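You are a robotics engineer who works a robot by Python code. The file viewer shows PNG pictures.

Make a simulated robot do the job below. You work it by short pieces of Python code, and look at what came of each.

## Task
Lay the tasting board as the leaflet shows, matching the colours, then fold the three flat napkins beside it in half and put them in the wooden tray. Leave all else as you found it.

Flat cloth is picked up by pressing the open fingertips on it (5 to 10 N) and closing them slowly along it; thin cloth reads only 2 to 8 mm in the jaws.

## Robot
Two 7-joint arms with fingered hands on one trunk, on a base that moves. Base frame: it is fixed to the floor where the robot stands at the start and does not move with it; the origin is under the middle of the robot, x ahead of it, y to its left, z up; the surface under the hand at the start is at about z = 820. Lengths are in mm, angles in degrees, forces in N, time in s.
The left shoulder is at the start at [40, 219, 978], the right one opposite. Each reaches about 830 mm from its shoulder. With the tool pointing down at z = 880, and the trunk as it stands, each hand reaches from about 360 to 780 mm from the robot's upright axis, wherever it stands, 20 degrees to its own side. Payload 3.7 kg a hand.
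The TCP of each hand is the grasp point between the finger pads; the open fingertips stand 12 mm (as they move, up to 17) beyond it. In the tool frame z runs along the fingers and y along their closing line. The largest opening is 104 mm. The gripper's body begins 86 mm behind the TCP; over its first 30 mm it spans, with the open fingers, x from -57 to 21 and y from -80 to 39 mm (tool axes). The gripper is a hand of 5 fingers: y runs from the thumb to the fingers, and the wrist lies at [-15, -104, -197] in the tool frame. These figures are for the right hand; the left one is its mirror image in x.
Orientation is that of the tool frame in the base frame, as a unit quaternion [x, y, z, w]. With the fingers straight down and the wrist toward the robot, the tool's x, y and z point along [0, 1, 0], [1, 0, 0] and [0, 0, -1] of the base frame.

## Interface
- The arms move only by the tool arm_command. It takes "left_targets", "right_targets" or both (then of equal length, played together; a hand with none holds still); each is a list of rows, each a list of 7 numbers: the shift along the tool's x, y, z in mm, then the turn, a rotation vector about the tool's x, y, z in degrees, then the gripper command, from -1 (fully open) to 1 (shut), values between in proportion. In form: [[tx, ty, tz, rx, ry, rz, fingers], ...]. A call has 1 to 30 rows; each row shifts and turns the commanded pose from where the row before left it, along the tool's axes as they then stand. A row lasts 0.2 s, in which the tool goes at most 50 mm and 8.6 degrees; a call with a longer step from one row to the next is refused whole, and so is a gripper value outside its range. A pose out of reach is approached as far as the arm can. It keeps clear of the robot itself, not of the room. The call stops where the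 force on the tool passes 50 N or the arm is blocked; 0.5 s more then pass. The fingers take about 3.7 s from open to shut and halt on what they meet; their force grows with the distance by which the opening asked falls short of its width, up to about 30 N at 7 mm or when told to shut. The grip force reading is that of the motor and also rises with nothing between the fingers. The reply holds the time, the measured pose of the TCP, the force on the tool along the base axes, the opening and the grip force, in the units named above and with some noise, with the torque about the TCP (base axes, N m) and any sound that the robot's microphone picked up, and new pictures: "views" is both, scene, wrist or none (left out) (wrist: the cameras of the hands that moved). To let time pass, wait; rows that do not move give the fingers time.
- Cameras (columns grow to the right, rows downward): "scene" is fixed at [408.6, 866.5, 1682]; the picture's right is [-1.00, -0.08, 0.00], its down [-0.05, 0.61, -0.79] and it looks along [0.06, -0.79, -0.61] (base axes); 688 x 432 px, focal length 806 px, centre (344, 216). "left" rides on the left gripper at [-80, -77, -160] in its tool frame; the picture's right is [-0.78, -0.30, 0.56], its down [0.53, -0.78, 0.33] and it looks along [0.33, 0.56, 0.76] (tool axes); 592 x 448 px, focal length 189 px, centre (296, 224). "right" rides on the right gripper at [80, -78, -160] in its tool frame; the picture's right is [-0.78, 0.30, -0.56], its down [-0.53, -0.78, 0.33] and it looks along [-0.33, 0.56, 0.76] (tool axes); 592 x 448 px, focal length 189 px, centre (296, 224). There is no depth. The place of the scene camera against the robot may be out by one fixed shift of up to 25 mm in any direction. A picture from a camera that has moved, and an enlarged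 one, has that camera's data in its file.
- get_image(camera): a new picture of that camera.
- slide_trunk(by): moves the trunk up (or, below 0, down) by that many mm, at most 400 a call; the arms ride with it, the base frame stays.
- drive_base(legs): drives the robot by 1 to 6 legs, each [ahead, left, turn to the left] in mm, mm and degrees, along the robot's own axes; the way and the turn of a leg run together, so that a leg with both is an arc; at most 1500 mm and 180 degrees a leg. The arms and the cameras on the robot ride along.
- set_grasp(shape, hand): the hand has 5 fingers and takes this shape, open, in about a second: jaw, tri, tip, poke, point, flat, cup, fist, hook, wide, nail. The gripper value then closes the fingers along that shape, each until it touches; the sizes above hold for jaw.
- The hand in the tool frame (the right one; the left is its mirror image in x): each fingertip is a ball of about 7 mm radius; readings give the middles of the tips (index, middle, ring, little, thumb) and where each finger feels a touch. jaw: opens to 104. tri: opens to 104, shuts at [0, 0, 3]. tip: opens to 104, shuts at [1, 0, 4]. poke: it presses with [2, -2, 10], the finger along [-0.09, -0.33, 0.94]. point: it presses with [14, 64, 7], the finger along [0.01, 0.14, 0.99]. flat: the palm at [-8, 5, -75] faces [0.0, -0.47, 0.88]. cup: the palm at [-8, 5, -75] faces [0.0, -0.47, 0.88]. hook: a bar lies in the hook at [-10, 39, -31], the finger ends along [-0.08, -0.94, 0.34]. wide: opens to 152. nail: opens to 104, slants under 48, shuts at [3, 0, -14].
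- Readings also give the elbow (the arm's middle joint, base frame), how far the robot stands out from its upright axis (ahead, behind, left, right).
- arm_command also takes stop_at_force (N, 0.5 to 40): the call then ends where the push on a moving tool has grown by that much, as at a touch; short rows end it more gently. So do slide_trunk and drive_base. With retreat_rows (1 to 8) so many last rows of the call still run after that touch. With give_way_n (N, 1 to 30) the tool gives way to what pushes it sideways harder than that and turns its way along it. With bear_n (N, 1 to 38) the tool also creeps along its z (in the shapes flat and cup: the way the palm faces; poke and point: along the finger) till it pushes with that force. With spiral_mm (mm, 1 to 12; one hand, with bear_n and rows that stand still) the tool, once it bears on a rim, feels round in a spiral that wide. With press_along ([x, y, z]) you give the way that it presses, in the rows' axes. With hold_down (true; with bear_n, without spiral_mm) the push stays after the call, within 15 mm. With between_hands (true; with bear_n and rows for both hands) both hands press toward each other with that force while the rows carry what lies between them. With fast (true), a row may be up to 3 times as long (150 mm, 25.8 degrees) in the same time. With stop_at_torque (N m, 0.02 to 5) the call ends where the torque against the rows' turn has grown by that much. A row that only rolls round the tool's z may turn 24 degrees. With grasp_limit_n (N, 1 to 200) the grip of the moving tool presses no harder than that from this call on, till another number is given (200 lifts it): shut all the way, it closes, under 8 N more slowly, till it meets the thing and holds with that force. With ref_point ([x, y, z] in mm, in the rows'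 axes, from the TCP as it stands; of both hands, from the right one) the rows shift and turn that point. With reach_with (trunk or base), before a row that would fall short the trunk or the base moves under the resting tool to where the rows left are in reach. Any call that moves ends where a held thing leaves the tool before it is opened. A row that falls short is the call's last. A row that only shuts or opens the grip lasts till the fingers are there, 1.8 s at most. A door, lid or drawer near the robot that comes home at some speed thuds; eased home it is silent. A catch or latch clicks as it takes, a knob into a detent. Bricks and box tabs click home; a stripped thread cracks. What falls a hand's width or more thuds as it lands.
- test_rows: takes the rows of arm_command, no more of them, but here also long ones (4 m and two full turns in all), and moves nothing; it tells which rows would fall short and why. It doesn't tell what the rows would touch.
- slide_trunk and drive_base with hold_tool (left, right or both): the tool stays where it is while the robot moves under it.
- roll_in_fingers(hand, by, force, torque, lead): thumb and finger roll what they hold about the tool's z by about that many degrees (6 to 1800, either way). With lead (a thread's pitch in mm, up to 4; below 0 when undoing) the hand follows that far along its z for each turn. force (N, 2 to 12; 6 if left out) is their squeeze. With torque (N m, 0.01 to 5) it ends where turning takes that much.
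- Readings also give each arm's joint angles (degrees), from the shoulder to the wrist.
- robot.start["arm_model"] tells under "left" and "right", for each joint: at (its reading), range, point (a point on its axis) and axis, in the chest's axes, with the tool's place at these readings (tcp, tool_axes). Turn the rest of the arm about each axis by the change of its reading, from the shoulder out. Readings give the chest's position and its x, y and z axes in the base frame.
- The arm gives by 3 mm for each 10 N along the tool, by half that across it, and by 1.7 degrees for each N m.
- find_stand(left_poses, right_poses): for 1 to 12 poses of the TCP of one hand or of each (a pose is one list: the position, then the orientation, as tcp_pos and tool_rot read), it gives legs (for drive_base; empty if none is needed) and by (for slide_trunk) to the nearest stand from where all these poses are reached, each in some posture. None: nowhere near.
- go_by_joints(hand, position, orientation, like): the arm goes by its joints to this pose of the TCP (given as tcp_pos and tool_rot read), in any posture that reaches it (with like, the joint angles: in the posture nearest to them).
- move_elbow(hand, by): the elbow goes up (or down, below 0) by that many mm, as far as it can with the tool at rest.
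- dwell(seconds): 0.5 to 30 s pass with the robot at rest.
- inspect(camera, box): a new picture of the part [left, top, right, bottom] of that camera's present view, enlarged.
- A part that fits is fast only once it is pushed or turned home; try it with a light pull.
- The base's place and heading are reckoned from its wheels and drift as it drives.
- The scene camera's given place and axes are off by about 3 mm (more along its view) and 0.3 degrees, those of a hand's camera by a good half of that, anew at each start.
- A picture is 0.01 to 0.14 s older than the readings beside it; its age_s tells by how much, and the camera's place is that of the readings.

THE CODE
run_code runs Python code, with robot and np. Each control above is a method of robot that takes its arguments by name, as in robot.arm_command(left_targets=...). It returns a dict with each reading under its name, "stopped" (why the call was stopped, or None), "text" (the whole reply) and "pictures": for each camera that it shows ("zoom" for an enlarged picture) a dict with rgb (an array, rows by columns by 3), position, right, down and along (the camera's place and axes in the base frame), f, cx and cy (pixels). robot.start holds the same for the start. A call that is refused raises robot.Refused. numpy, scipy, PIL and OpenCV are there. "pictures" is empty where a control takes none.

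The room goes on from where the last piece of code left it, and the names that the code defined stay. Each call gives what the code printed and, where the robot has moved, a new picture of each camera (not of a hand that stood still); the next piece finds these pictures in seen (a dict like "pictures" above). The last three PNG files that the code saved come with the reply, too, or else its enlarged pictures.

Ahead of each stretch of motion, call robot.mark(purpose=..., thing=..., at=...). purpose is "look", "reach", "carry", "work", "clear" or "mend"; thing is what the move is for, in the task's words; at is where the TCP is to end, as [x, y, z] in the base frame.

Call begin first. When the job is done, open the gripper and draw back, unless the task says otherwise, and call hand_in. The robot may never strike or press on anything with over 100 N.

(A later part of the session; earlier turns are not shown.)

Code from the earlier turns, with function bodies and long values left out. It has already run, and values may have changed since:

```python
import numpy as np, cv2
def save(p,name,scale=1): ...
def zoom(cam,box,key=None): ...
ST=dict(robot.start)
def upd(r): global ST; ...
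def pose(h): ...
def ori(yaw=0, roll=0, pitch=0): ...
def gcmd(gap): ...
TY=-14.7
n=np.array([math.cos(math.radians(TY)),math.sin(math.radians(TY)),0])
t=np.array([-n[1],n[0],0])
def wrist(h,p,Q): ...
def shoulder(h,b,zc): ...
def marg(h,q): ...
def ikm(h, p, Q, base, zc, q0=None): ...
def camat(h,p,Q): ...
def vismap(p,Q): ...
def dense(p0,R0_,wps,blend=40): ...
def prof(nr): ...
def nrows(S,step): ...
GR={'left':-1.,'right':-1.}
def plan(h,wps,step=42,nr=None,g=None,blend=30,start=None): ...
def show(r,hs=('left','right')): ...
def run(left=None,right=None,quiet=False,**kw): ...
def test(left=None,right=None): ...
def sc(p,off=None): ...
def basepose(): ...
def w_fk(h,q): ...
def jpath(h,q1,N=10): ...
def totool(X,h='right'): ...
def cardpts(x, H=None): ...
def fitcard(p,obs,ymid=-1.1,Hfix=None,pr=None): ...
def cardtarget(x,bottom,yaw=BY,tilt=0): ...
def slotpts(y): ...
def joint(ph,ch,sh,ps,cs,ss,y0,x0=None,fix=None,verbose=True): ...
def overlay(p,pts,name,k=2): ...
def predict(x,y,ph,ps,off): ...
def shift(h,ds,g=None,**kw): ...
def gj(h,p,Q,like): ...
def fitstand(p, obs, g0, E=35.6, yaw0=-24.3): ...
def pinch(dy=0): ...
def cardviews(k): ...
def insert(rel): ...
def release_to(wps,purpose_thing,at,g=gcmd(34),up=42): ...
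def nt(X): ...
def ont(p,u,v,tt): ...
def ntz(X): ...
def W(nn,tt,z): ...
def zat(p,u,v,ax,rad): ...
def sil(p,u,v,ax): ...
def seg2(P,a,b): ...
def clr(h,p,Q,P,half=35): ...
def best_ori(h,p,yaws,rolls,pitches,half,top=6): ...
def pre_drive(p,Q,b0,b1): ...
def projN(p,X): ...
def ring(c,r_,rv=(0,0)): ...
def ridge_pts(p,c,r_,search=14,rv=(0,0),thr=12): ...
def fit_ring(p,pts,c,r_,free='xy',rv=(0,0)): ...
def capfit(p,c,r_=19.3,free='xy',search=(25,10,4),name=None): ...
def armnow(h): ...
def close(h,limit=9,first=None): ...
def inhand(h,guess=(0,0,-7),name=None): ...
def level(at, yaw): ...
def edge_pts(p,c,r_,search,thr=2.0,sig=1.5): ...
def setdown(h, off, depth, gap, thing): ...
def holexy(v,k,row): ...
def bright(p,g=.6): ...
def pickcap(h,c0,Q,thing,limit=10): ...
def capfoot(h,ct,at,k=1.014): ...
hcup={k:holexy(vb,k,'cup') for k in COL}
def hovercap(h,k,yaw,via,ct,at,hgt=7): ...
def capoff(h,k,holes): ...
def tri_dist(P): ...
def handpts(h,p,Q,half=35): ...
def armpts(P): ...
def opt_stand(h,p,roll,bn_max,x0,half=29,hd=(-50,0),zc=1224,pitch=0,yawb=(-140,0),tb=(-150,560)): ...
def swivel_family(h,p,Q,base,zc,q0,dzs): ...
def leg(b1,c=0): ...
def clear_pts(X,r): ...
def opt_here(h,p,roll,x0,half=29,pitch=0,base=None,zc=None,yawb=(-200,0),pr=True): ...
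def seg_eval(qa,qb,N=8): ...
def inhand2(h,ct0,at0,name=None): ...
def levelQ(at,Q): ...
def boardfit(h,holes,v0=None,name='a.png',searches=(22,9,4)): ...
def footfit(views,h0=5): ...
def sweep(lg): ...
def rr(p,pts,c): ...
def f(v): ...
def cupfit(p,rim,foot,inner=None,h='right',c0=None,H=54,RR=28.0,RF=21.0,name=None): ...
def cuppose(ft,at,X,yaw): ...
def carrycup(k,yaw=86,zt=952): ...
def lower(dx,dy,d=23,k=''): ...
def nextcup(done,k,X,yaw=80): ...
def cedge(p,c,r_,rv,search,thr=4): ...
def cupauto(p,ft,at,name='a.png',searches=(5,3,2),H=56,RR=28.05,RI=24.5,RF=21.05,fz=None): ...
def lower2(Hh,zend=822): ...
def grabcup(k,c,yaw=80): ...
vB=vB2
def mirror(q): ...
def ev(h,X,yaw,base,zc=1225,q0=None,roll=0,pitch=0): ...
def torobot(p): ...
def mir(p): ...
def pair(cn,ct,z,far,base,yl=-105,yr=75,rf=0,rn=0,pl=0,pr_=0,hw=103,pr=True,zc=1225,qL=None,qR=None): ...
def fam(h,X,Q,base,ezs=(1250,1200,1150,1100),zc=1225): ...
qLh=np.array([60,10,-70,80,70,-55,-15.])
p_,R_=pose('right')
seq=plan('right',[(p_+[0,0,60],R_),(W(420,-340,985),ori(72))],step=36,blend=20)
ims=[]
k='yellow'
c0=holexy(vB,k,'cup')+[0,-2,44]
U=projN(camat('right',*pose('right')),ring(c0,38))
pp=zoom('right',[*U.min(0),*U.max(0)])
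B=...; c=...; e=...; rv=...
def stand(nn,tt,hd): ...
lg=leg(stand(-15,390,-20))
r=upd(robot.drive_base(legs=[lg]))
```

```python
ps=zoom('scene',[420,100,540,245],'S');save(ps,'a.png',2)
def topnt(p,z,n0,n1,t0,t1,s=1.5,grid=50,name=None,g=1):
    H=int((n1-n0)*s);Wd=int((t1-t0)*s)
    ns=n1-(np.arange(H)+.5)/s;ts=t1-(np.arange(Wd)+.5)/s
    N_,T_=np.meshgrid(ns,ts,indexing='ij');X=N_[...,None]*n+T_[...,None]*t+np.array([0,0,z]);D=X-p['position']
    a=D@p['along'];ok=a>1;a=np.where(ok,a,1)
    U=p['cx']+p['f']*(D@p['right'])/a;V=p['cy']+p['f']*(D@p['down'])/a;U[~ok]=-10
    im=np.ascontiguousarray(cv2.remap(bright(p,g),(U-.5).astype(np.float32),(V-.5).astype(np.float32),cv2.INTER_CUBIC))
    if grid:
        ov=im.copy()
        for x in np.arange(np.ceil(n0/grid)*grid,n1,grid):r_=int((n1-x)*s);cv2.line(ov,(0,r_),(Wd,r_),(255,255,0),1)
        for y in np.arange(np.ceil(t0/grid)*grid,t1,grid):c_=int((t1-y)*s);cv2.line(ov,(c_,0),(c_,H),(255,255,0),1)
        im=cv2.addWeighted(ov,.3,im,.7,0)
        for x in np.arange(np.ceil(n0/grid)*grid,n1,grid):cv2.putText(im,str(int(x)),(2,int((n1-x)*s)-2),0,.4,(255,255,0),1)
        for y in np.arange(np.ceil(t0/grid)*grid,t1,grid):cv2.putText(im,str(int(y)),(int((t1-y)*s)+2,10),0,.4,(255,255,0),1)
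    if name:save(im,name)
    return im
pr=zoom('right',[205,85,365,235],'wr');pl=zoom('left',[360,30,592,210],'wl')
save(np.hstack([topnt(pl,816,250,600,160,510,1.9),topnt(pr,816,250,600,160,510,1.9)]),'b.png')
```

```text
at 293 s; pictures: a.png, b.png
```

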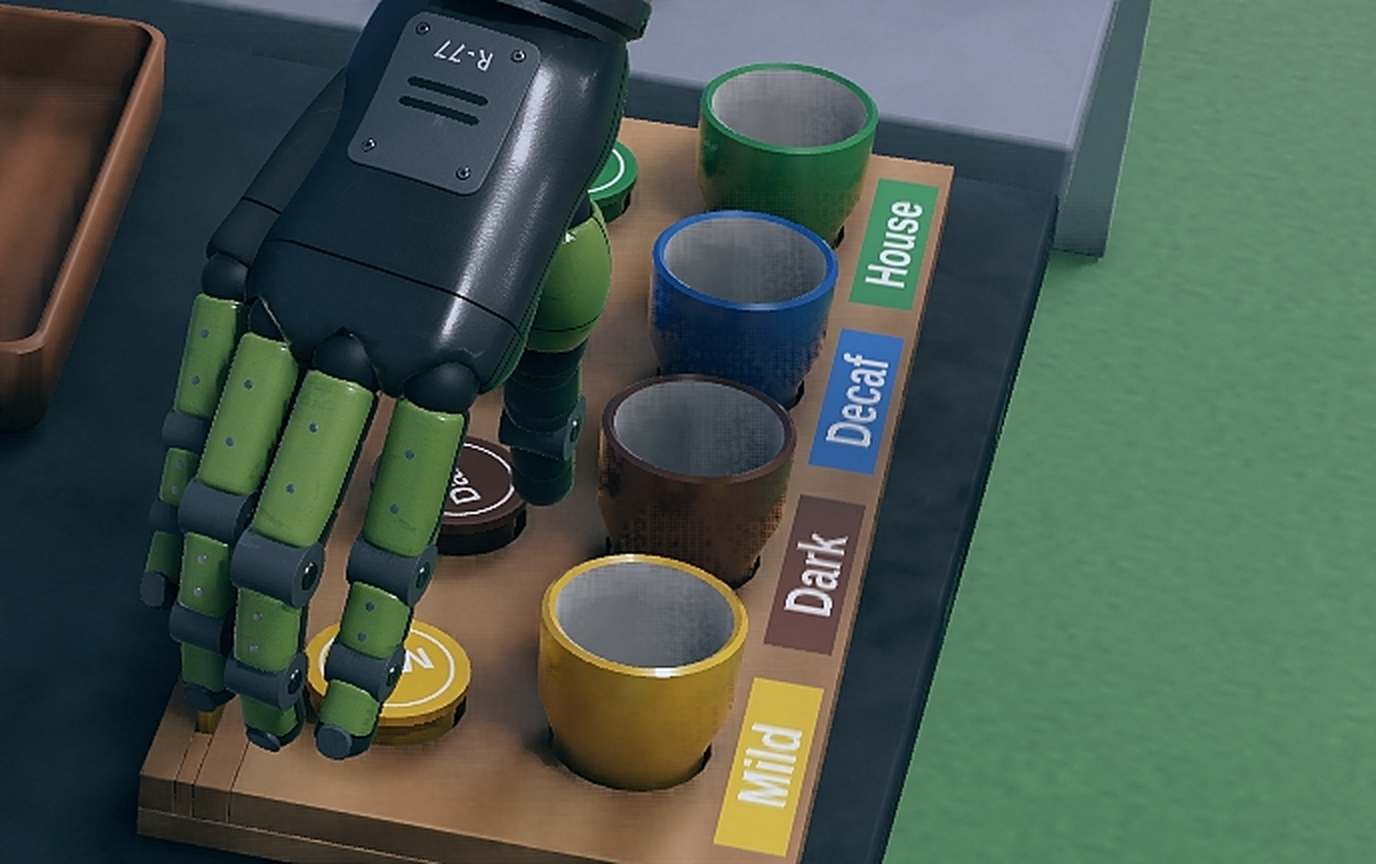

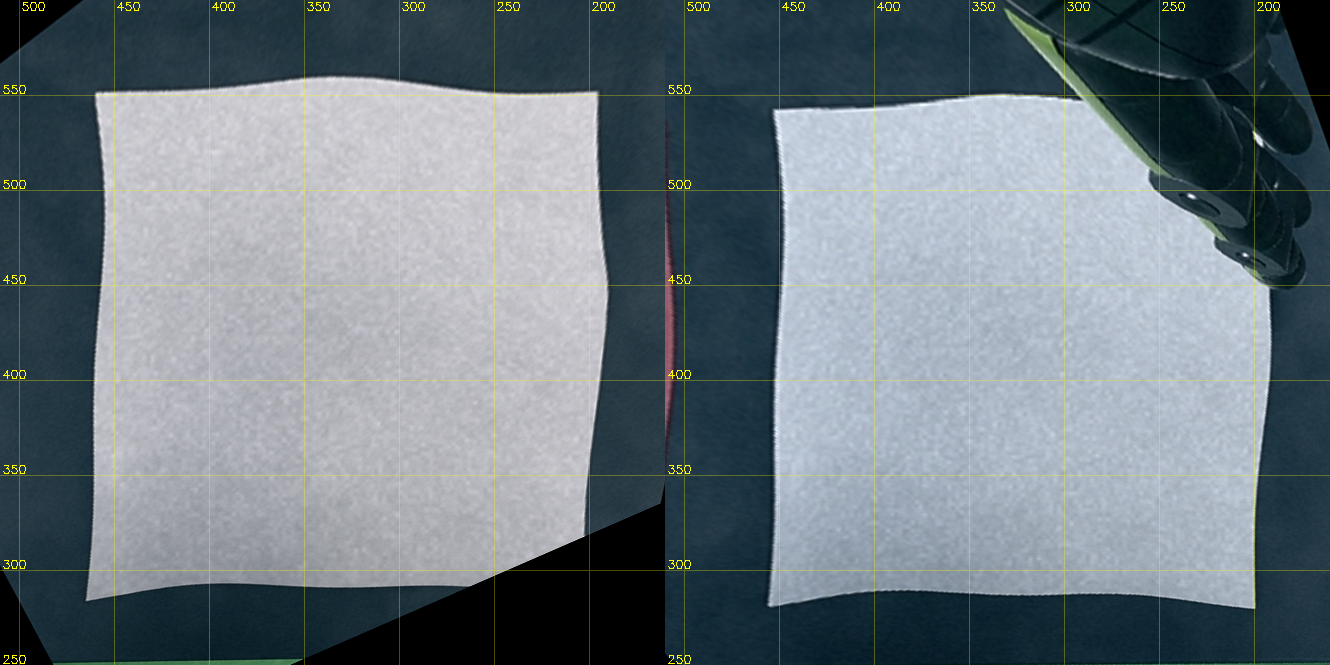

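```python
def both(wl,wr,step=40,gl=None,gr=None,blend=30):
    a=plan('left',wl,step=step,g=gl,blend=blend);b_=plan('right',wr,step=step,g=gr,blend=blend);N=max(len(a),len(b_))
    return plan('left',wl,nr=N,g=gl,blend=blend),plan('right',wr,nr=N,g=gr,blend=blend)
QL=ori(TY-90);QR=ori(TY+90)
pL=W(318,335,865);pR=W(521,328,862)
robot.mark(purpose='reach',thing='white napkin',at=[float(x) for x in pR-[0,0,38]])
sL,sR=both([(pL+W(0,40,60),QL),(pL,QL)],[(pR+W(-10,-40,55),QR),(pR,QR)],gl=gcmd(44),gr=gcmd(44))
r=test(left=sL,right=sR);print(len(sL));assert 'every row' in r['text']
r=run(left=sL,right=sR);armnow('left');armnow('right')
pl=robot.get_image(camera='left')['pictures']['left'];pr=robot.get_image(camera='right')['pictures']['right']
save(np.hstack([topnt(pl,820,250,600,160,510,1.9),topnt(pr,814,250,600,160,510,1.9)]),'b.png');print(ST['left_fingertips'],ST['right_fingertips'])
```

```text
TEST every row is in reach
left fingertips at the last pose, as now bent (base frame): [[371.0, 188.0, 861.0], [387.0, 183.0, 860.0], [403.0, 178.0, 863.0], [418.0, 177.0, 883.0], [405.0, 301.0, 863.0]]
right fingertips at the last pose, as now bent (base frame): [[596.0, 241.0, 859.0], [613.0, 239.0, 859.0], [629.0, 236.0, 863.0], [642.0, 228.0, 881.0], [572.0, 127.0, 861.0]]
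13
t 296.3 stopped None
left [391.8 242.9 864.1] ypr [-104.8   -0.2    0.3] F [-0.6, -0.2, -0.1] gap 44.4 gf 0.0 q [31.8, 21.9, -55.3, 112.9, 53.3, -75.4, -19.9] elb [390.1, 618.0, 977.1]
right [587.5 185.4 862.6] ypr [75.3 -0.2 -0.1] F [0.1, 0.1, 0.6] gap 44.1 gf 0.1 q [74.0, 17.1, -93.3, 57.1, 116.7, -56.2, -68.9] elb [303.0, -5.0, 1140.1]
base [84.1, 386.7, -20.1] chest [88.7, 383.6, 1226.0]
left joints allow a turn about the tool's z of: [180.0, -110.0]|right joints allow a turn about the tool's z of: [30.0, -30.0]
clear: hand leaf 264 strut 266 wall 558 | arm leaf 321 strut 343 wall 547 elbow ntz [223. 698. 976.]
clear: hand leaf 83 strut 92 wall 355 | arm leaf 136 strut 155 wall 345 elbow ntz [ 297.   73. 1140.]
[[-5.5, 29.3, 4.2], [11.1, 28.4, 4.7], [28.2, 29.9, -0.4], [43.4, 31.9, -12.0], [0.2, -30.0, 2.7]] [[6.1, 29.1, 4.3], [-11.5, 28.6, 3.9], [-26.6, 30.5, 0.3], [-42.0, 32.4, -11.5], [-0.8, -29.9, 2.5]]
at 296 s; pictures: scene, right, left, b.png
```

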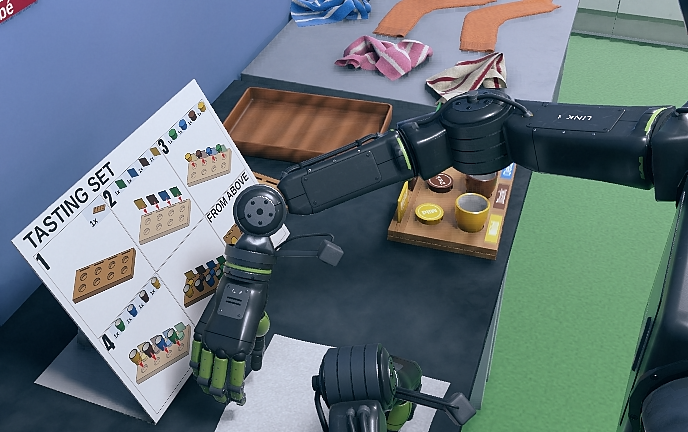

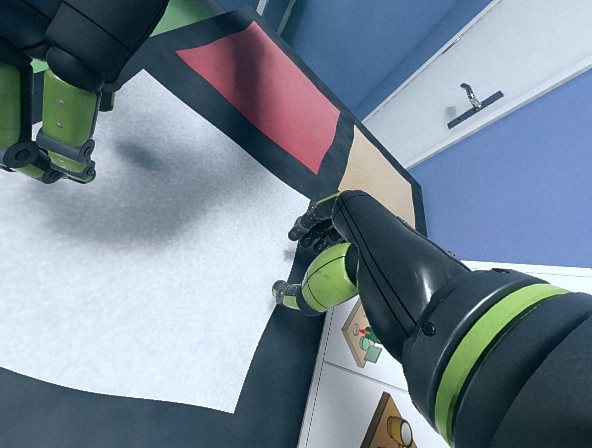

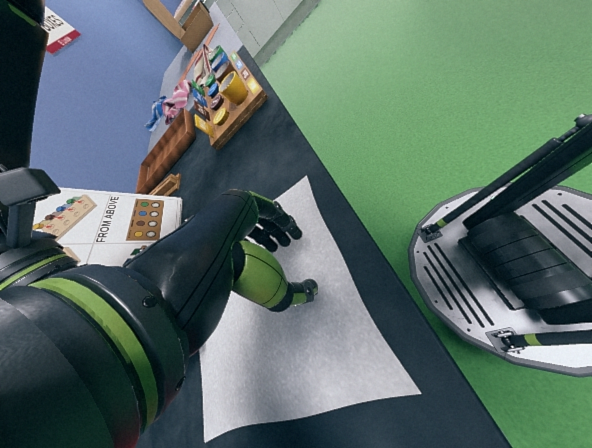

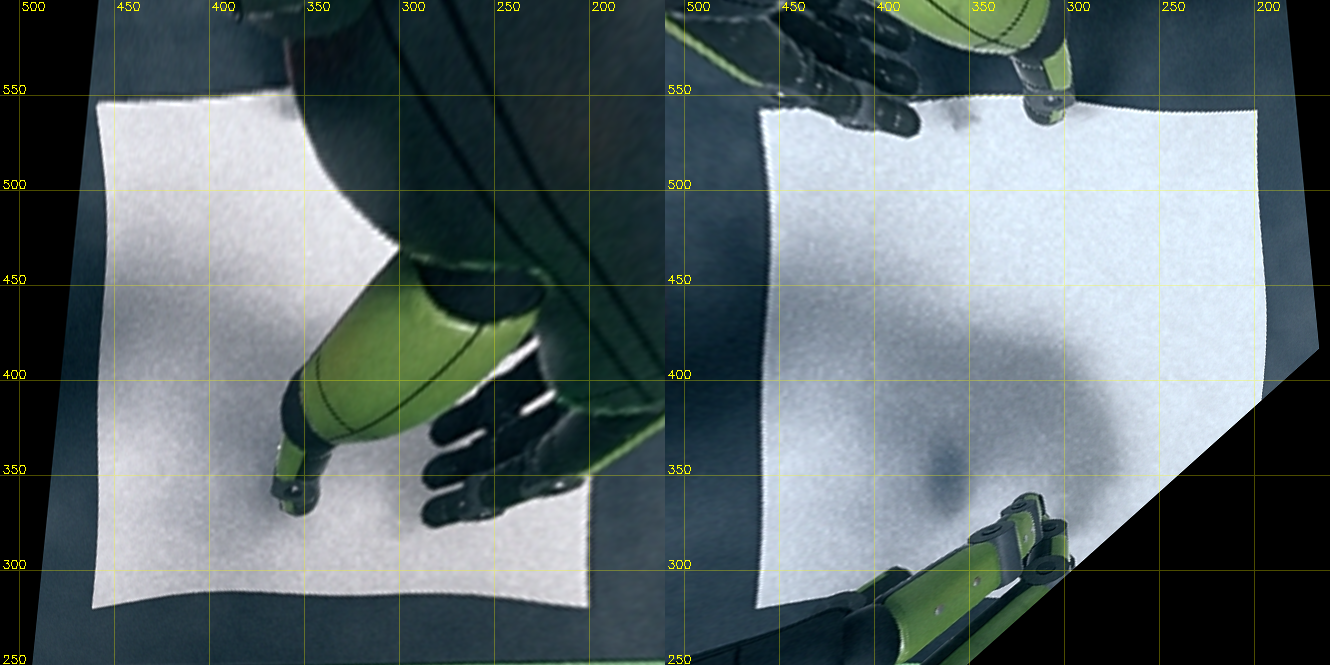

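```python
robot.mark(purpose='reach',thing='white napkin',at=[float(x) for x in W(521,328.5,830)])
r=upd(robot.move_elbow(hand='left',by=170));show(r,['left'])
pL=W(316,330.5,843);pR=W(521,328.5,838)
sL,sR=both([(pL,QL)],[(pR,QR)],step=12)
r=run(left=sL,right=sR)
def still(N,gl=None,gr=None,**kw):
    gl=[GR['left']]*N if gl is None else gl;gr=[GR['right']]*N if gr is None else gr
    GR['left']=gl[-1];GR['right']=gr[-1]
    r=upd(robot.arm_command(left_targets=[[0,0,0,0,0,0,float(g)] for g in gl],right_targets=[[0,0,0,0,0,0,float(g)] for g in gr],**kw));show(r);return r
r=still(6,bear_n=7,grasp_limit_n=200)
print(r.get('left_touch'),r.get('right_touch'),ST['left_fingertips'],ST['right_fingertips'])
```

```text
t 298.1 stopped None
left [391.8 243.  864.2] ypr [-104.9   -0.2    0.1] F [-0.6, -0.3, -0.4] gap 44.4 gf 0.1 q [74.4, 29.0, -105.1, 112.8, 64.9, -38.3, 5.1] elb [502.2, 613.1, 1144.9]
base [84.1, 386.7, -20.1] chest [88.8, 383.6, 1227.0]
t 299.5 stopped None
left [389.8 239.6 843.4] ypr [-104.5    0.1    0.2] F [-0.5, -0.2, -0.3] gap 44.4 gf 0.0 q [71.4, 27.8, -105.5, 110.7, 61.1, -37.6, 6.3] elb [498.0, 607.9, 1130.0]
right [587.5 185.9 837.5] ypr [75.3  0.3  0. ] F [-0.3, 0.0, 0.4] gap 44.1 gf 0.1 q [71.1, 15.1, -92.6, 52.6, 116.4, -56.2, -71.8] elb [304.0, 6.3, 1126.0]
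base [84.1, 386.7, -20.1] chest [88.8, 383.6, 1227.0]
left joints allow a turn about the tool's z of: [180.0, -100.0]|right joints allow a turn about the tool's z of: [30.0, -20.0]
t 301.0 stopped None
left [388.8 238.9 833.6] ypr [-104.5    0.1   -0.2] F [0.1, 0.8, 8.4] gap 44.4 gf 0.0 q [70.0, 27.5, -105.8, 109.2, 60.3, -36.3, 5.5] elb [496.1, 608.0, 1123.0]
right [587.7 186.2 827.4] ypr [75.2  0.3  0. ] F [-0.7, 0.0, 8.0] gap 44.4 gf 0.0 q [69.8, 14.0, -92.1, 50.3, 116.2, -56.2, -73.4] elb [305.0, 12.0, 1118.9]
base [84.1, 386.7, -20.1] chest [87.4, 384.6, 1227.2]
left_mean force: [-0.18, -0.1, 2.57]|right_mean force: [-0.05, 0.01, 2.51]|left joints allow a turn about the tool's z of: [180.0, -100.0]|right joints allow a turn about the tool's z of: [30.0, -20.0]
None None [[-6.2, 27.7, 4.7], [11.1, 28.4, 4.7], [28.2, 29.9, -0.4], [43.4, 31.9, -12.0], [0.8, -31.4, 2.5]] [[6.1, 29.1, 4.3], [-11.5, 28.6, 3.9], [-26.6, 30.5, 0.3], [-42.0, 32.4, -11.5], [-0.8, -29.9, 2.5]]
at 301 s; pictures: scene, right, left
```

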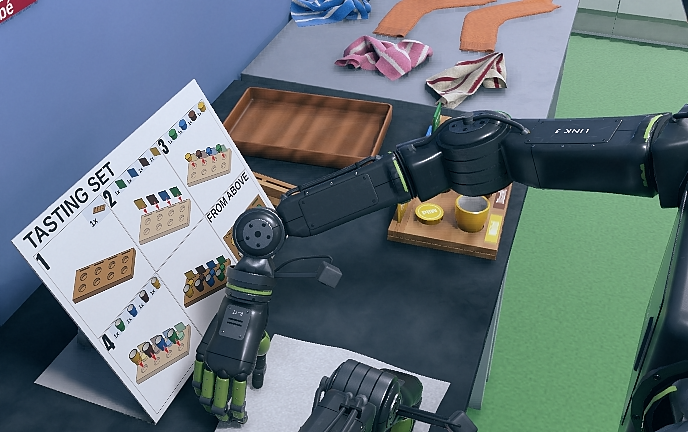

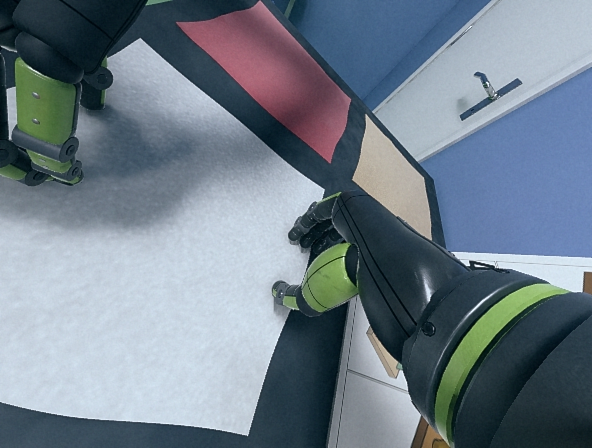

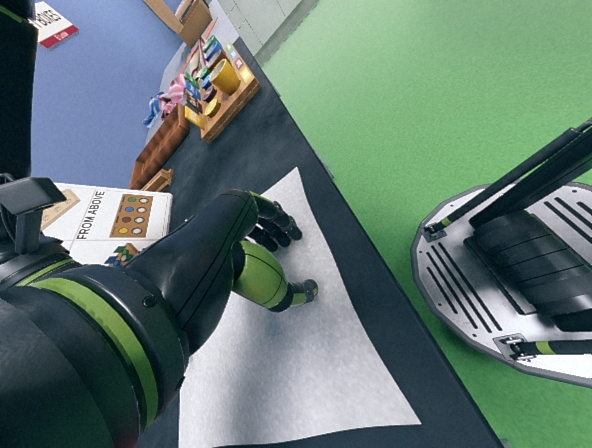

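```python
def cop(h):
    p_,R_=pose(h);F=R_.inv().apply(ST[h+'_force']);T=R_.inv().apply(ST[h+'_ft_torque'])*1000
    print(h,'F tool',F.round(1),'T',T.round(),'centre of pressure x,y',np.round([-T[1]/F[2],T[0]/F[2]],1))
cop('left');cop('right')
a=zoom('right',[245,195,355,325],'n1');b_=zoom('left',[237,195,347,325],'n2');save(np.hstack([bright(b_,.8),bright(a,.8)]),'a.png');print(r['text'][:1500])
```

```text
left F tool [-0.1 -0.8 -8.4] T [-150.  -23.  -40.] centre of pressure x,y [-2.7 17.9]
right F tool [ 0.7 -0.2 -8. ] T [167. -34.  11.] centre of pressure x,y [ -4.2 -20.9]
time_s: 301.0
left_tcp_pos: [388.8, 238.9, 833.6]
left_tool_rot: [0.992, -0.126, 0.001, 0.002]
left_force: [0.1, 0.8, 8.4]
left_mean force: [-0.18, -0.1, 2.57]
left_ft_torque: [-0.14, 0.06, 0.04]
left_finger_gap: 44.4
left_gripper_force: 0.0
left_shape: jaw
left_fingertips: [[-6.2, 27.7, 4.7], [11.1, 28.4, 4.7], [28.2, 29.9, -0.4], [43.4, 31.9, -12.0], [0.8, -31.4, 2.5]]
left_joint angles: [70.0, 27.5, -105.8, 109.2, 60.3, -36.3, 5.5]
left_elbow: [496.1, 608.0, 1123.0]
right_tcp_pos: [587.7, 186.2, 827.4]
right_tool_rot: [0.129, 0.992, 0.0, -0.003]
right_force: [-0.7, 0.0, 8.0]
right_mean force: [-0.05, 0.01, 2.51]
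right_ft_torque: [-0.17, 0.01, -0.01]
right_finger_gap: 44.4
right_gripper_force: 0.0
right_shape: jaw
right_fingertips: [[6.1, 29.1, 4.3], [-11.5, 28.6, 3.9], [-26.6, 30.5, 0.3], [-42.0, 32.4, -11.5], [-0.8, -29.9, 2.5]]
right_joint angles: [69.8, 14.0, -92.1, 50.3, 116.2, -56.2, -73.4]
right_elbow: [305.0, 12.0, 1118.9]
left joints allow a turn about the tool's z of: [180.0, -100.0]
right joints allow a turn about the tool's z of: [30.0, -20.0]
trunk travel left (down, up): [-464.0, 7.0]
robot x, y, heading: [84.1, 386.7, -20.1]
stands out: [620.0, 290.0, 420.0, 340.0]
chest position: [87.4, 384.6, 1227.2]
chest axes: [[0.941, -0.3383, -0.0017], [0.3383, 0.941, -0.0003], [0.0017, -0.0003, 1.0]]
at 301 s; pictures: a.png
```

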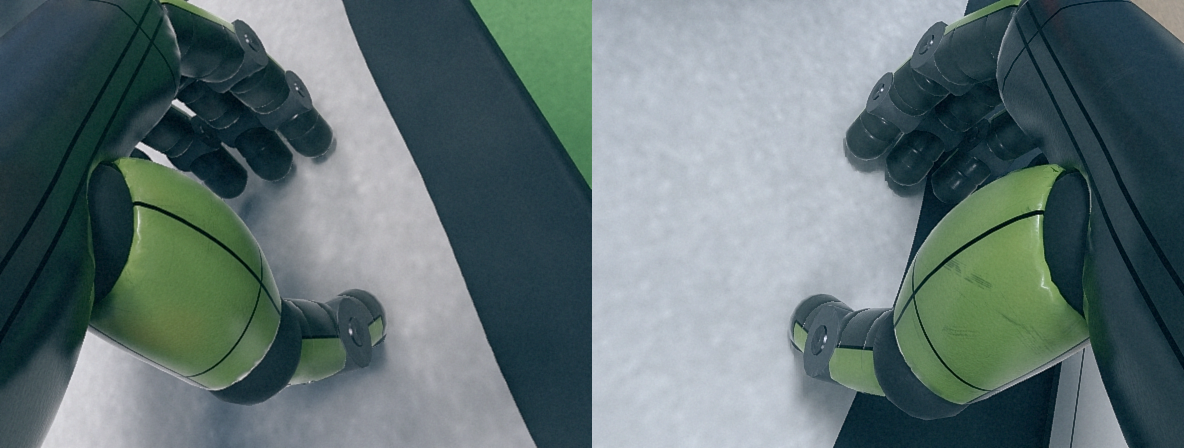

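```python
def pinch2(g0=44,tl=0,tr=0,bear=7):
    gs=[gcmd(x) for x in np.arange(g0-3.5,12,-3.5)]+[1.,1.,1.]
    L=[[0,0,0,tl,0,0,GR['left']],[0,0,0,0,0,0,GR['left']]]+[[0,0,0,0,0,0,g] for g in gs]
    R=[[0,0,0,tr,0,0,GR['right']],[0,0,0,0,0,0,GR['right']]]+[[0,0,0,0,0,0,g] for g in gs]
    r=upd(robot.arm_command(left_targets=L,right_targets=R,bear_n=bear));GR['left']=GR['right']=1.;show(r)
    print(ST['left_fingertips'],ST['right_fingertips']);return r
robot.mark(purpose='work',thing='white napkin',at=[float(x) for x in pose('right')[0]])
r=pinch2(44,-.6,.8)
a=zoom('right',[245,195,355,325],'n1');b_=zoom('left',[237,195,347,325],'n2');save(np.hstack([bright(b_,.8),bright(a,.8)]),'a.png')
pl=robot.get_image(camera='left')['pictures']['left'];pr=robot.get_image(camera='right')['pictures']['right']
save(np.hstack([topnt(pl,820,250,600,160,510,1.9),topnt(pr,814,250,600,160,510,1.9)]),'b.png')
```

```text
t 302.6 stopped stopped in row 4 (right hand): the held thing left the tool; the commanded pose is now the measured one
left [388.6 238.5 833.7] ypr [-104.6    0.1   -0.8] F [0.2, 0.5, 3.6] gap 33.3 gf 0.1 q [69.7, 27.9, -105.6, 109.5, 60.0, -35.8, 5.4] elb [495.2, 609.8, 1121.8]
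right [588.1 188.4 827.8] ypr [75.3 -0.1  0.5] F [-0.6, 0.0, 3.3] gap 34.5 gf 0.1 q [70.0, 14.0, -92.3, 51.0, 115.6, -55.8, -72.7] elb [304.8, 12.0, 1119.9]
base [84.1, 386.7, -20.1] chest [88.2, 384.1, 1227.2]
left_mean force: [0.05, 0.6, 6.19]|right_mean force: [-0.59, 1.09, 6.0]|left joints allow a turn about the tool's z of: [180.0, -100.0]|right joints allow a turn about the tool's z of: [30.0, -20.0]
[[-6.8, 23.4, 4.0], [11.2, 24.7, 3.8], [28.1, 26.7, 0.0], [42.4, 28.0, -12.2], [0.6, -23.4, 3.1]] [[5.3, 24.7, 3.6], [-10.7, 24.8, 3.8], [-26.6, 25.8, 0.1], [-42.5, 28.1, -11.8], [-1.0, -26.6, 3.0]]
at 303 s; pictures: scene, right, left, a.png, b.png
```

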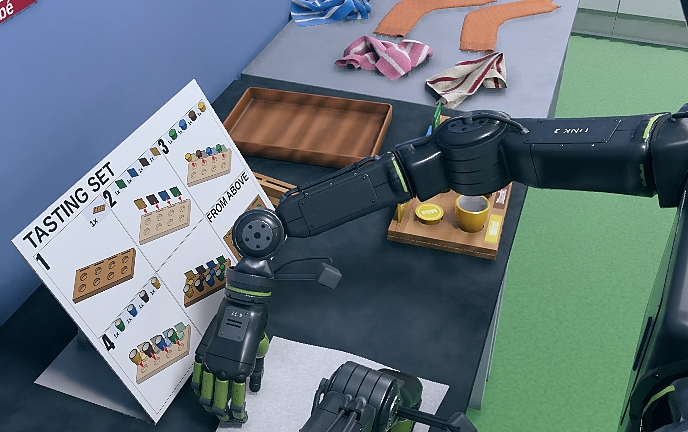

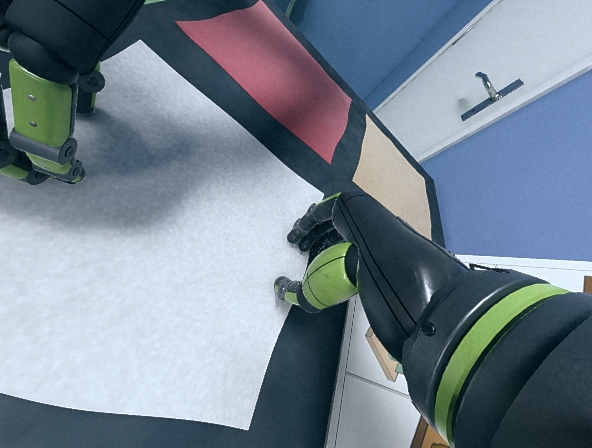

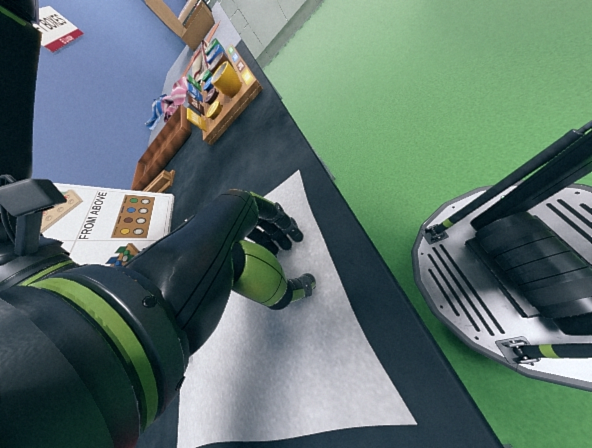

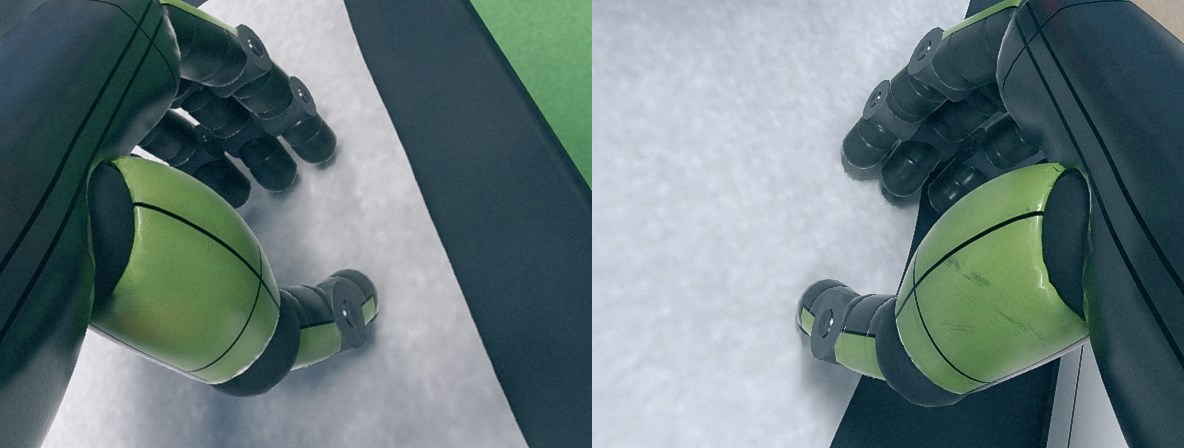

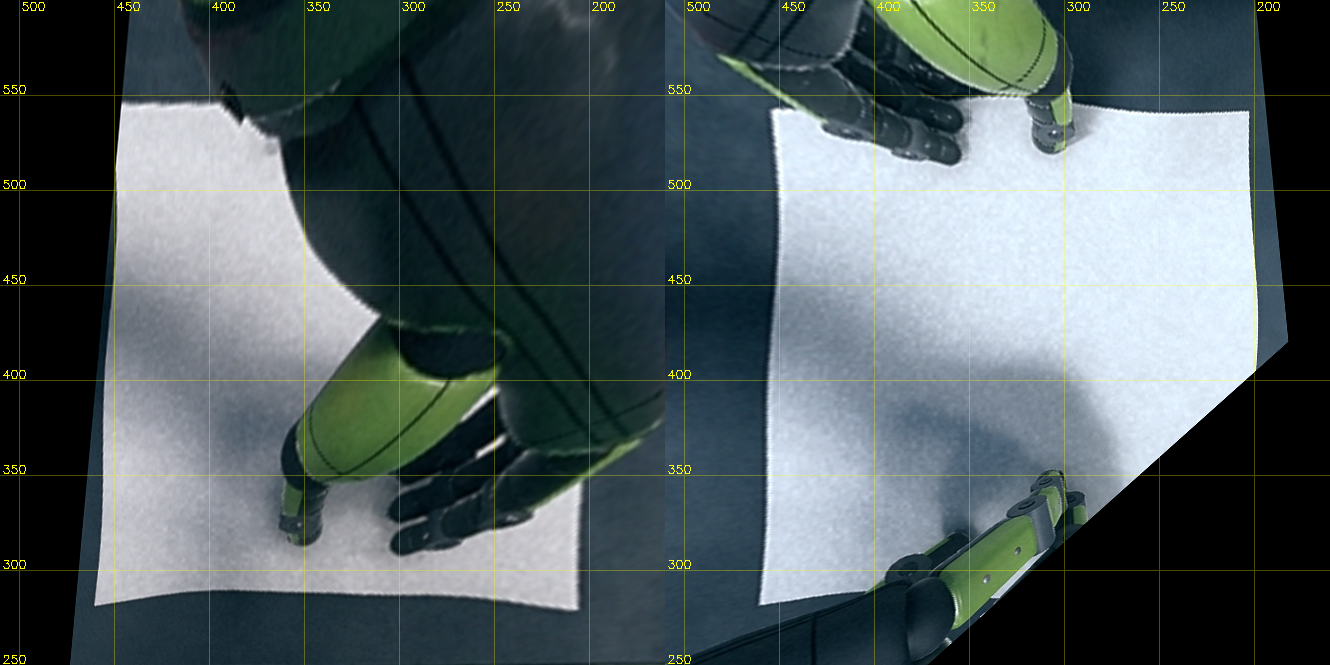

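```python
def pinch_on(bear=7,lead=2):
    g0=min(ST['left_finger_gap'],ST['right_finger_gap'])
    gs=[gcmd(g0)]*lead+[gcmd(x) for x in np.arange(g0-4,12,-4)]+[1.,1.,1.] if g0>14 else [1.,1.,1.]
    rows=[[0,0,0,0,0,0,g] for g in gs]
    r=upd(robot.arm_command(left_targets=rows,right_targets=rows,bear_n=bear));GR['left']=GR['right']=1.;show(r)
    return r
def looknap(n0=250,n1=600,t0=160,t1=510,zl=820,zr=814):
    a=zoom('right',[245,195,355,325],'n1');b_=zoom('left',[237,195,347,325],'n2');save(np.hstack([bright(b_,1),bright(a,1)]),'a.png')
    pl=robot.get_image(camera='left')['pictures']['left'];pr=robot.get_image(camera='right')['pictures']['right']
    save(np.hstack([topnt(pl,zl,n0,n1,t0,t1,1.9),topnt(pr,zr,n0,n1,t0,t1,1.9)]),'b.png')
r=pinch_on();print(ST['left_fingertips'],ST['right_fingertips']);looknap()
```

```text
t 304.0 stopped stopped in row 1 (right hand): the held thing left the tool; the commanded pose is now the measured one
left [387.8 236.9 833.2] ypr [-104.7    0.1   -1.1] F [-0.4, 0.1, 4.2] gap 32.2 gf 0.1 q [69.5, 27.7, -105.6, 109.3, 59.9, -35.6, 5.3] elb [495.0, 609.0, 1121.1]
right [589.1 189.9 827.7] ypr [75.4 -0.   0.2] F [0.0, 0.2, 3.4] gap 33.1 gf 0.1 q [69.8, 13.7, -92.0, 50.6, 115.6, -55.9, -72.9] elb [306.2, 12.9, 1119.1]
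base [84.1, 386.7, -20.1] chest [88.2, 384.1, 1227.2]
left_touch: [-, -, -, -, [-4.7, -23.5, 11.9]]|left joints allow a turn about the tool's z of: [180.0, -120.0]|right joints allow a turn about the tool's z of: [30.0, -20.0]
[[-6.8, 23.4, 4.0], [11.4, 23.9, 4.0], [28.6, 23.2, 0.9], [43.5, 26.3, -11.4], [-0.2, -21.8, 2.0]] [[5.3, 24.7, 3.6], [-10.5, 23.0, 3.8], [-27.7, 24.0, 0.0], [-42.7, 25.7, -12.1], [-0.7, -24.3, 2.7]]
at 304 s; pictures: scene, a.png, b.png
```

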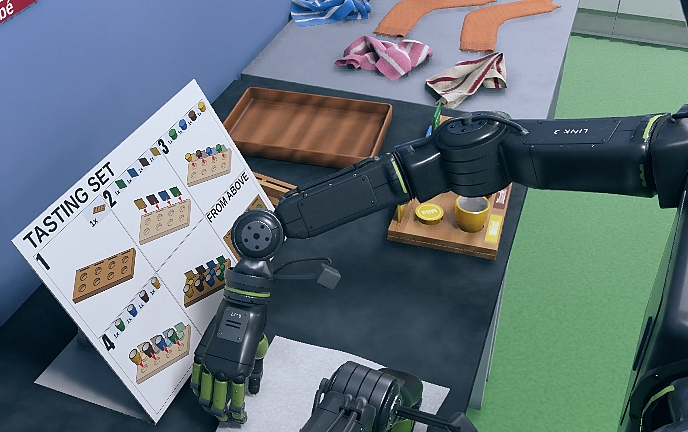

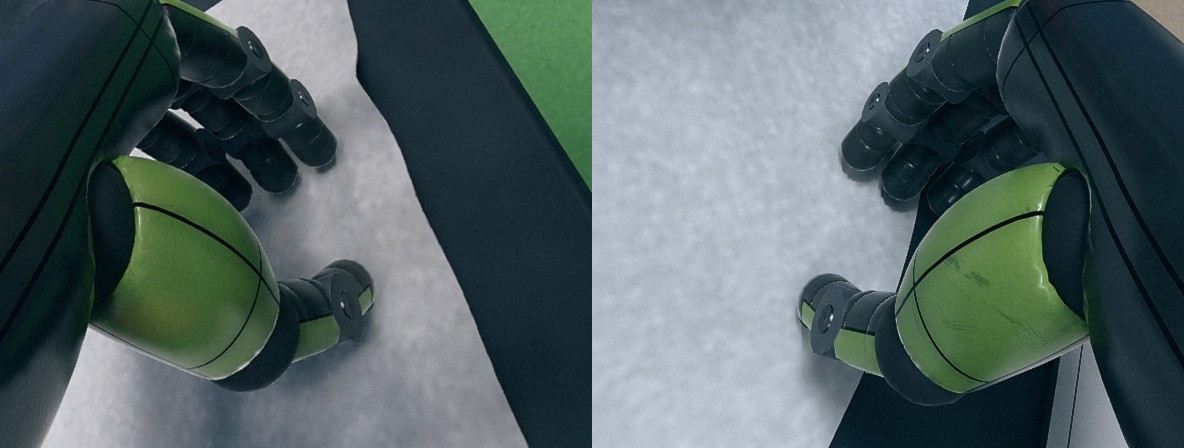

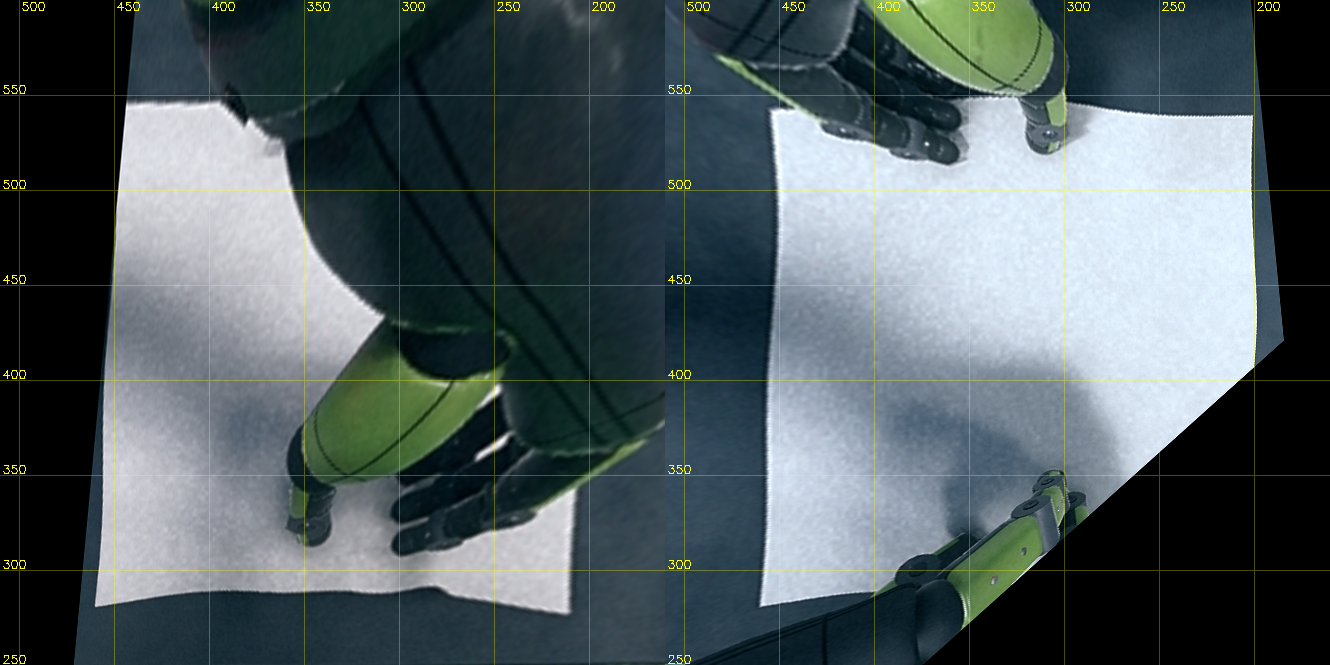

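```python
gl=gcmd(ST['left_finger_gap']);gr=gcmd(ST['right_finger_gap'])
r=upd(robot.arm_command(left_targets=[[0,0,1.8,0,0,0,gl]],right_targets=[[0,0,2.0,0,0,0,gr]]));show(r);cop('left');cop('right')
gs=[gcmd(x) for x in (28,24,20,16,12.5)]+[1.,1.]
r=still(0,gs,gs)
print(ST['left_fingertips'],ST['right_fingertips']);looknap()
```

```text
t 304.8 stopped None
left [387.4 235.8 833.7] ypr [-104.6    0.3   -1.1] F [-0.8, -1.9, 8.4] gap 32.8 gf 0.1 q [69.5, 27.5, -105.5, 109.2, 59.8, -35.7, 5.5] elb [495.0, 608.0, 1120.9]
right [589.1 190.2 828. ] ypr [75.3 -0.1  0.2] F [0.8, 0.7, 6.5] gap 32.5 gf 0.0 q [69.8, 13.6, -92.0, 50.6, 115.5, -55.8, -72.8] elb [306.1, 14.0, 1118.9]
base [84.1, 386.7, -20.1] chest [87.6, 384.0, 1227.2]
left_touch: [-, -, -, -, [-3.4, -26.5, 11.6]]|left joints allow a turn about the tool's z of: [180.0, -110.0]|right joints allow a turn about the tool's z of: [30.0, -20.0]
left F tool [-0.3  2.2 -8.4] T [156.  43. -18.] centre of pressure x,y [  5.1 -18.6]
right F tool [-0.6  0.9 -6.5] T [146.   3.  20.] centre of pressure x,y [  0.5 -22.4]
t 306.2 stopped stopped in row 1 (right hand): the held thing left the tool; the commanded pose is now the measured one
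left [388.4 236.1 833.2] ypr [-104.7    0.2   -1.2] F [-0.3, -0.6, 3.8] gap 16.2 gf 3.5 q [69.4, 27.7, -105.5, 109.2, 59.8, -35.3, 5.1] elb [495.0, 609.0, 1121.0]
right [589.8 191.6 828.2] ypr [75.4  0.   0. ] F [-0.3, 0.1, 3.3] gap 28.1 gf 0.1 q [69.7, 13.6, -91.8, 50.5, 115.6, -56.0, -73.0] elb [306.1, 14.0, 1118.9]
base [84.1, 386.7, -20.1] chest [88.3, 383.9, 1227.0]
left_mean force: [-0.45, -1.06, 6.34]|left_touch: [-, -, -, -, [-3.1, -15.1, 11.3]]|right_mean force: [0.1, 0.83, 4.96]|left joints allow a turn about the tool's z of: [180.0, -110.0]|right joints allow a turn about the tool's z of: [30.0, -20.0]
[[-5.7, 12.6, 2.8], [11.1, 14.6, 3.9], [28.0, 11.1, -0.4], [43.0, 12.6, -12.2], [0.2, -11.5, 2.0]] [[5.9, 23.0, 3.8], [-11.2, 21.3, 3.7], [-26.6, 21.8, 0.3], [-43.3, 23.9, -12.6], [-0.2, -24.2, 3.0]]
at 306 s; pictures: scene, left, a.png, b.png
```

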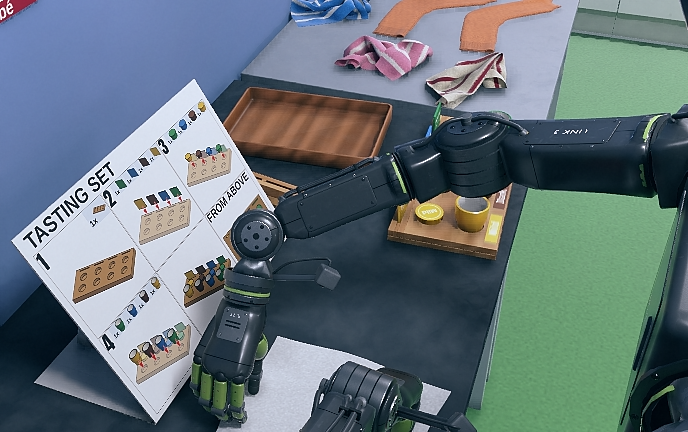

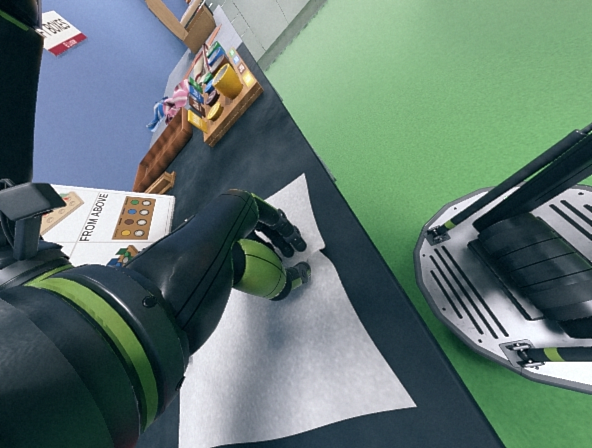

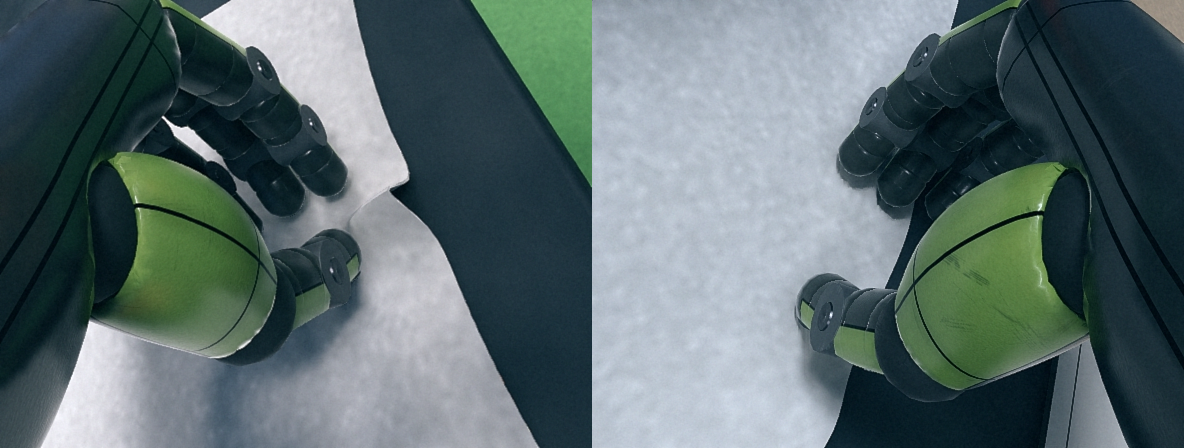

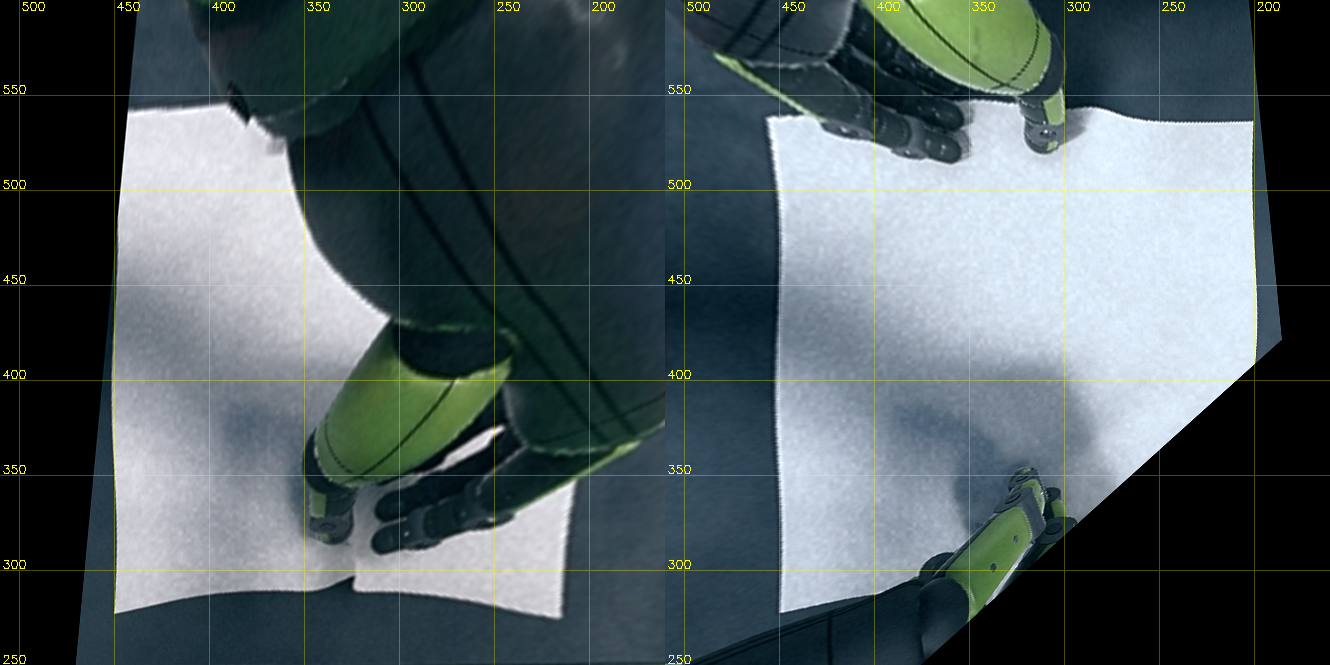

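```python
gl=gcmd(ST['left_finger_gap']);gr=gcmd(ST['right_finger_gap'])
L=[[0,0,.8,.3,0,0,gl],[0,0,0,0,0,0,gl],[0,0,0,0,0,0,gl],[0,0,0,0,0,0,1],[0,0,0,0,0,0,1]]
R=[[0,0,1.,1.1,0,0,gr],[0,0,0,0,0,0,gr],[0,0,0,0,0,0,gr],[0,0,0,0,0,0,1],[0,0,0,0,0,0,1]]
r=upd(robot.arm_command(left_targets=L,right_targets=R,bear_n=7));GR['left']=GR['right']=1.;show(r);cop('left');cop('right')
print(ST['left_fingertips'],ST['right_fingertips']);looknap()
```

```text
t 312.5 stopped None
left [389.  236.4 833. ] ypr [-104.6    0.3   -1.1] F [1.3, 1.6, 6.7] gap 0.0 gf 29.8 q [69.5, 27.6, -105.5, 108.9, 60.1, -35.6, 5.0] elb [495.0, 607.9, 1121.2]
right [590.2 192.5 827.8] ypr [75.4  0.   0.8] F [-0.5, 0.5, 6.5] gap 29.0 gf 0.0 q [69.9, 13.0, -92.0, 50.1, 114.9, -56.1, -72.3] elb [307.9, 17.0, 1118.9]
base [84.1, 386.7, -20.1] chest [87.7, 384.6, 1226.9]
left_mean force: [0.67, 1.41, 6.85]|right_mean force: [-0.53, 0.2, 6.91]|left joints allow a turn about the tool's z of: [180.0, -110.0]|right joints allow a turn about the tool's z of: [30.0, -20.0]
left F tool [ 0.9 -1.7 -6.7] T [ -2.  32. -39.] centre of pressure x,y [4.8 0.3]
right F tool [ 0.6  0.3 -6.5] T [ 29. -49.  11.] centre of pressure x,y [-7.5 -4.4]
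[[-7.5, 2.3, 3.8], [9.6, 0.7, 3.0], [27.6, -0.1, 1.0], [42.8, 1.6, -11.9], [0.7, 0.2, 3.3]] [[5.6, 21.2, 4.2], [-11.2, 21.3, 3.7], [-26.6, 21.8, 0.3], [-43.3, 23.9, -12.6], [0.0, -22.3, 3.0]]
at 312 s; pictures: scene, left, a.png, b.png
```

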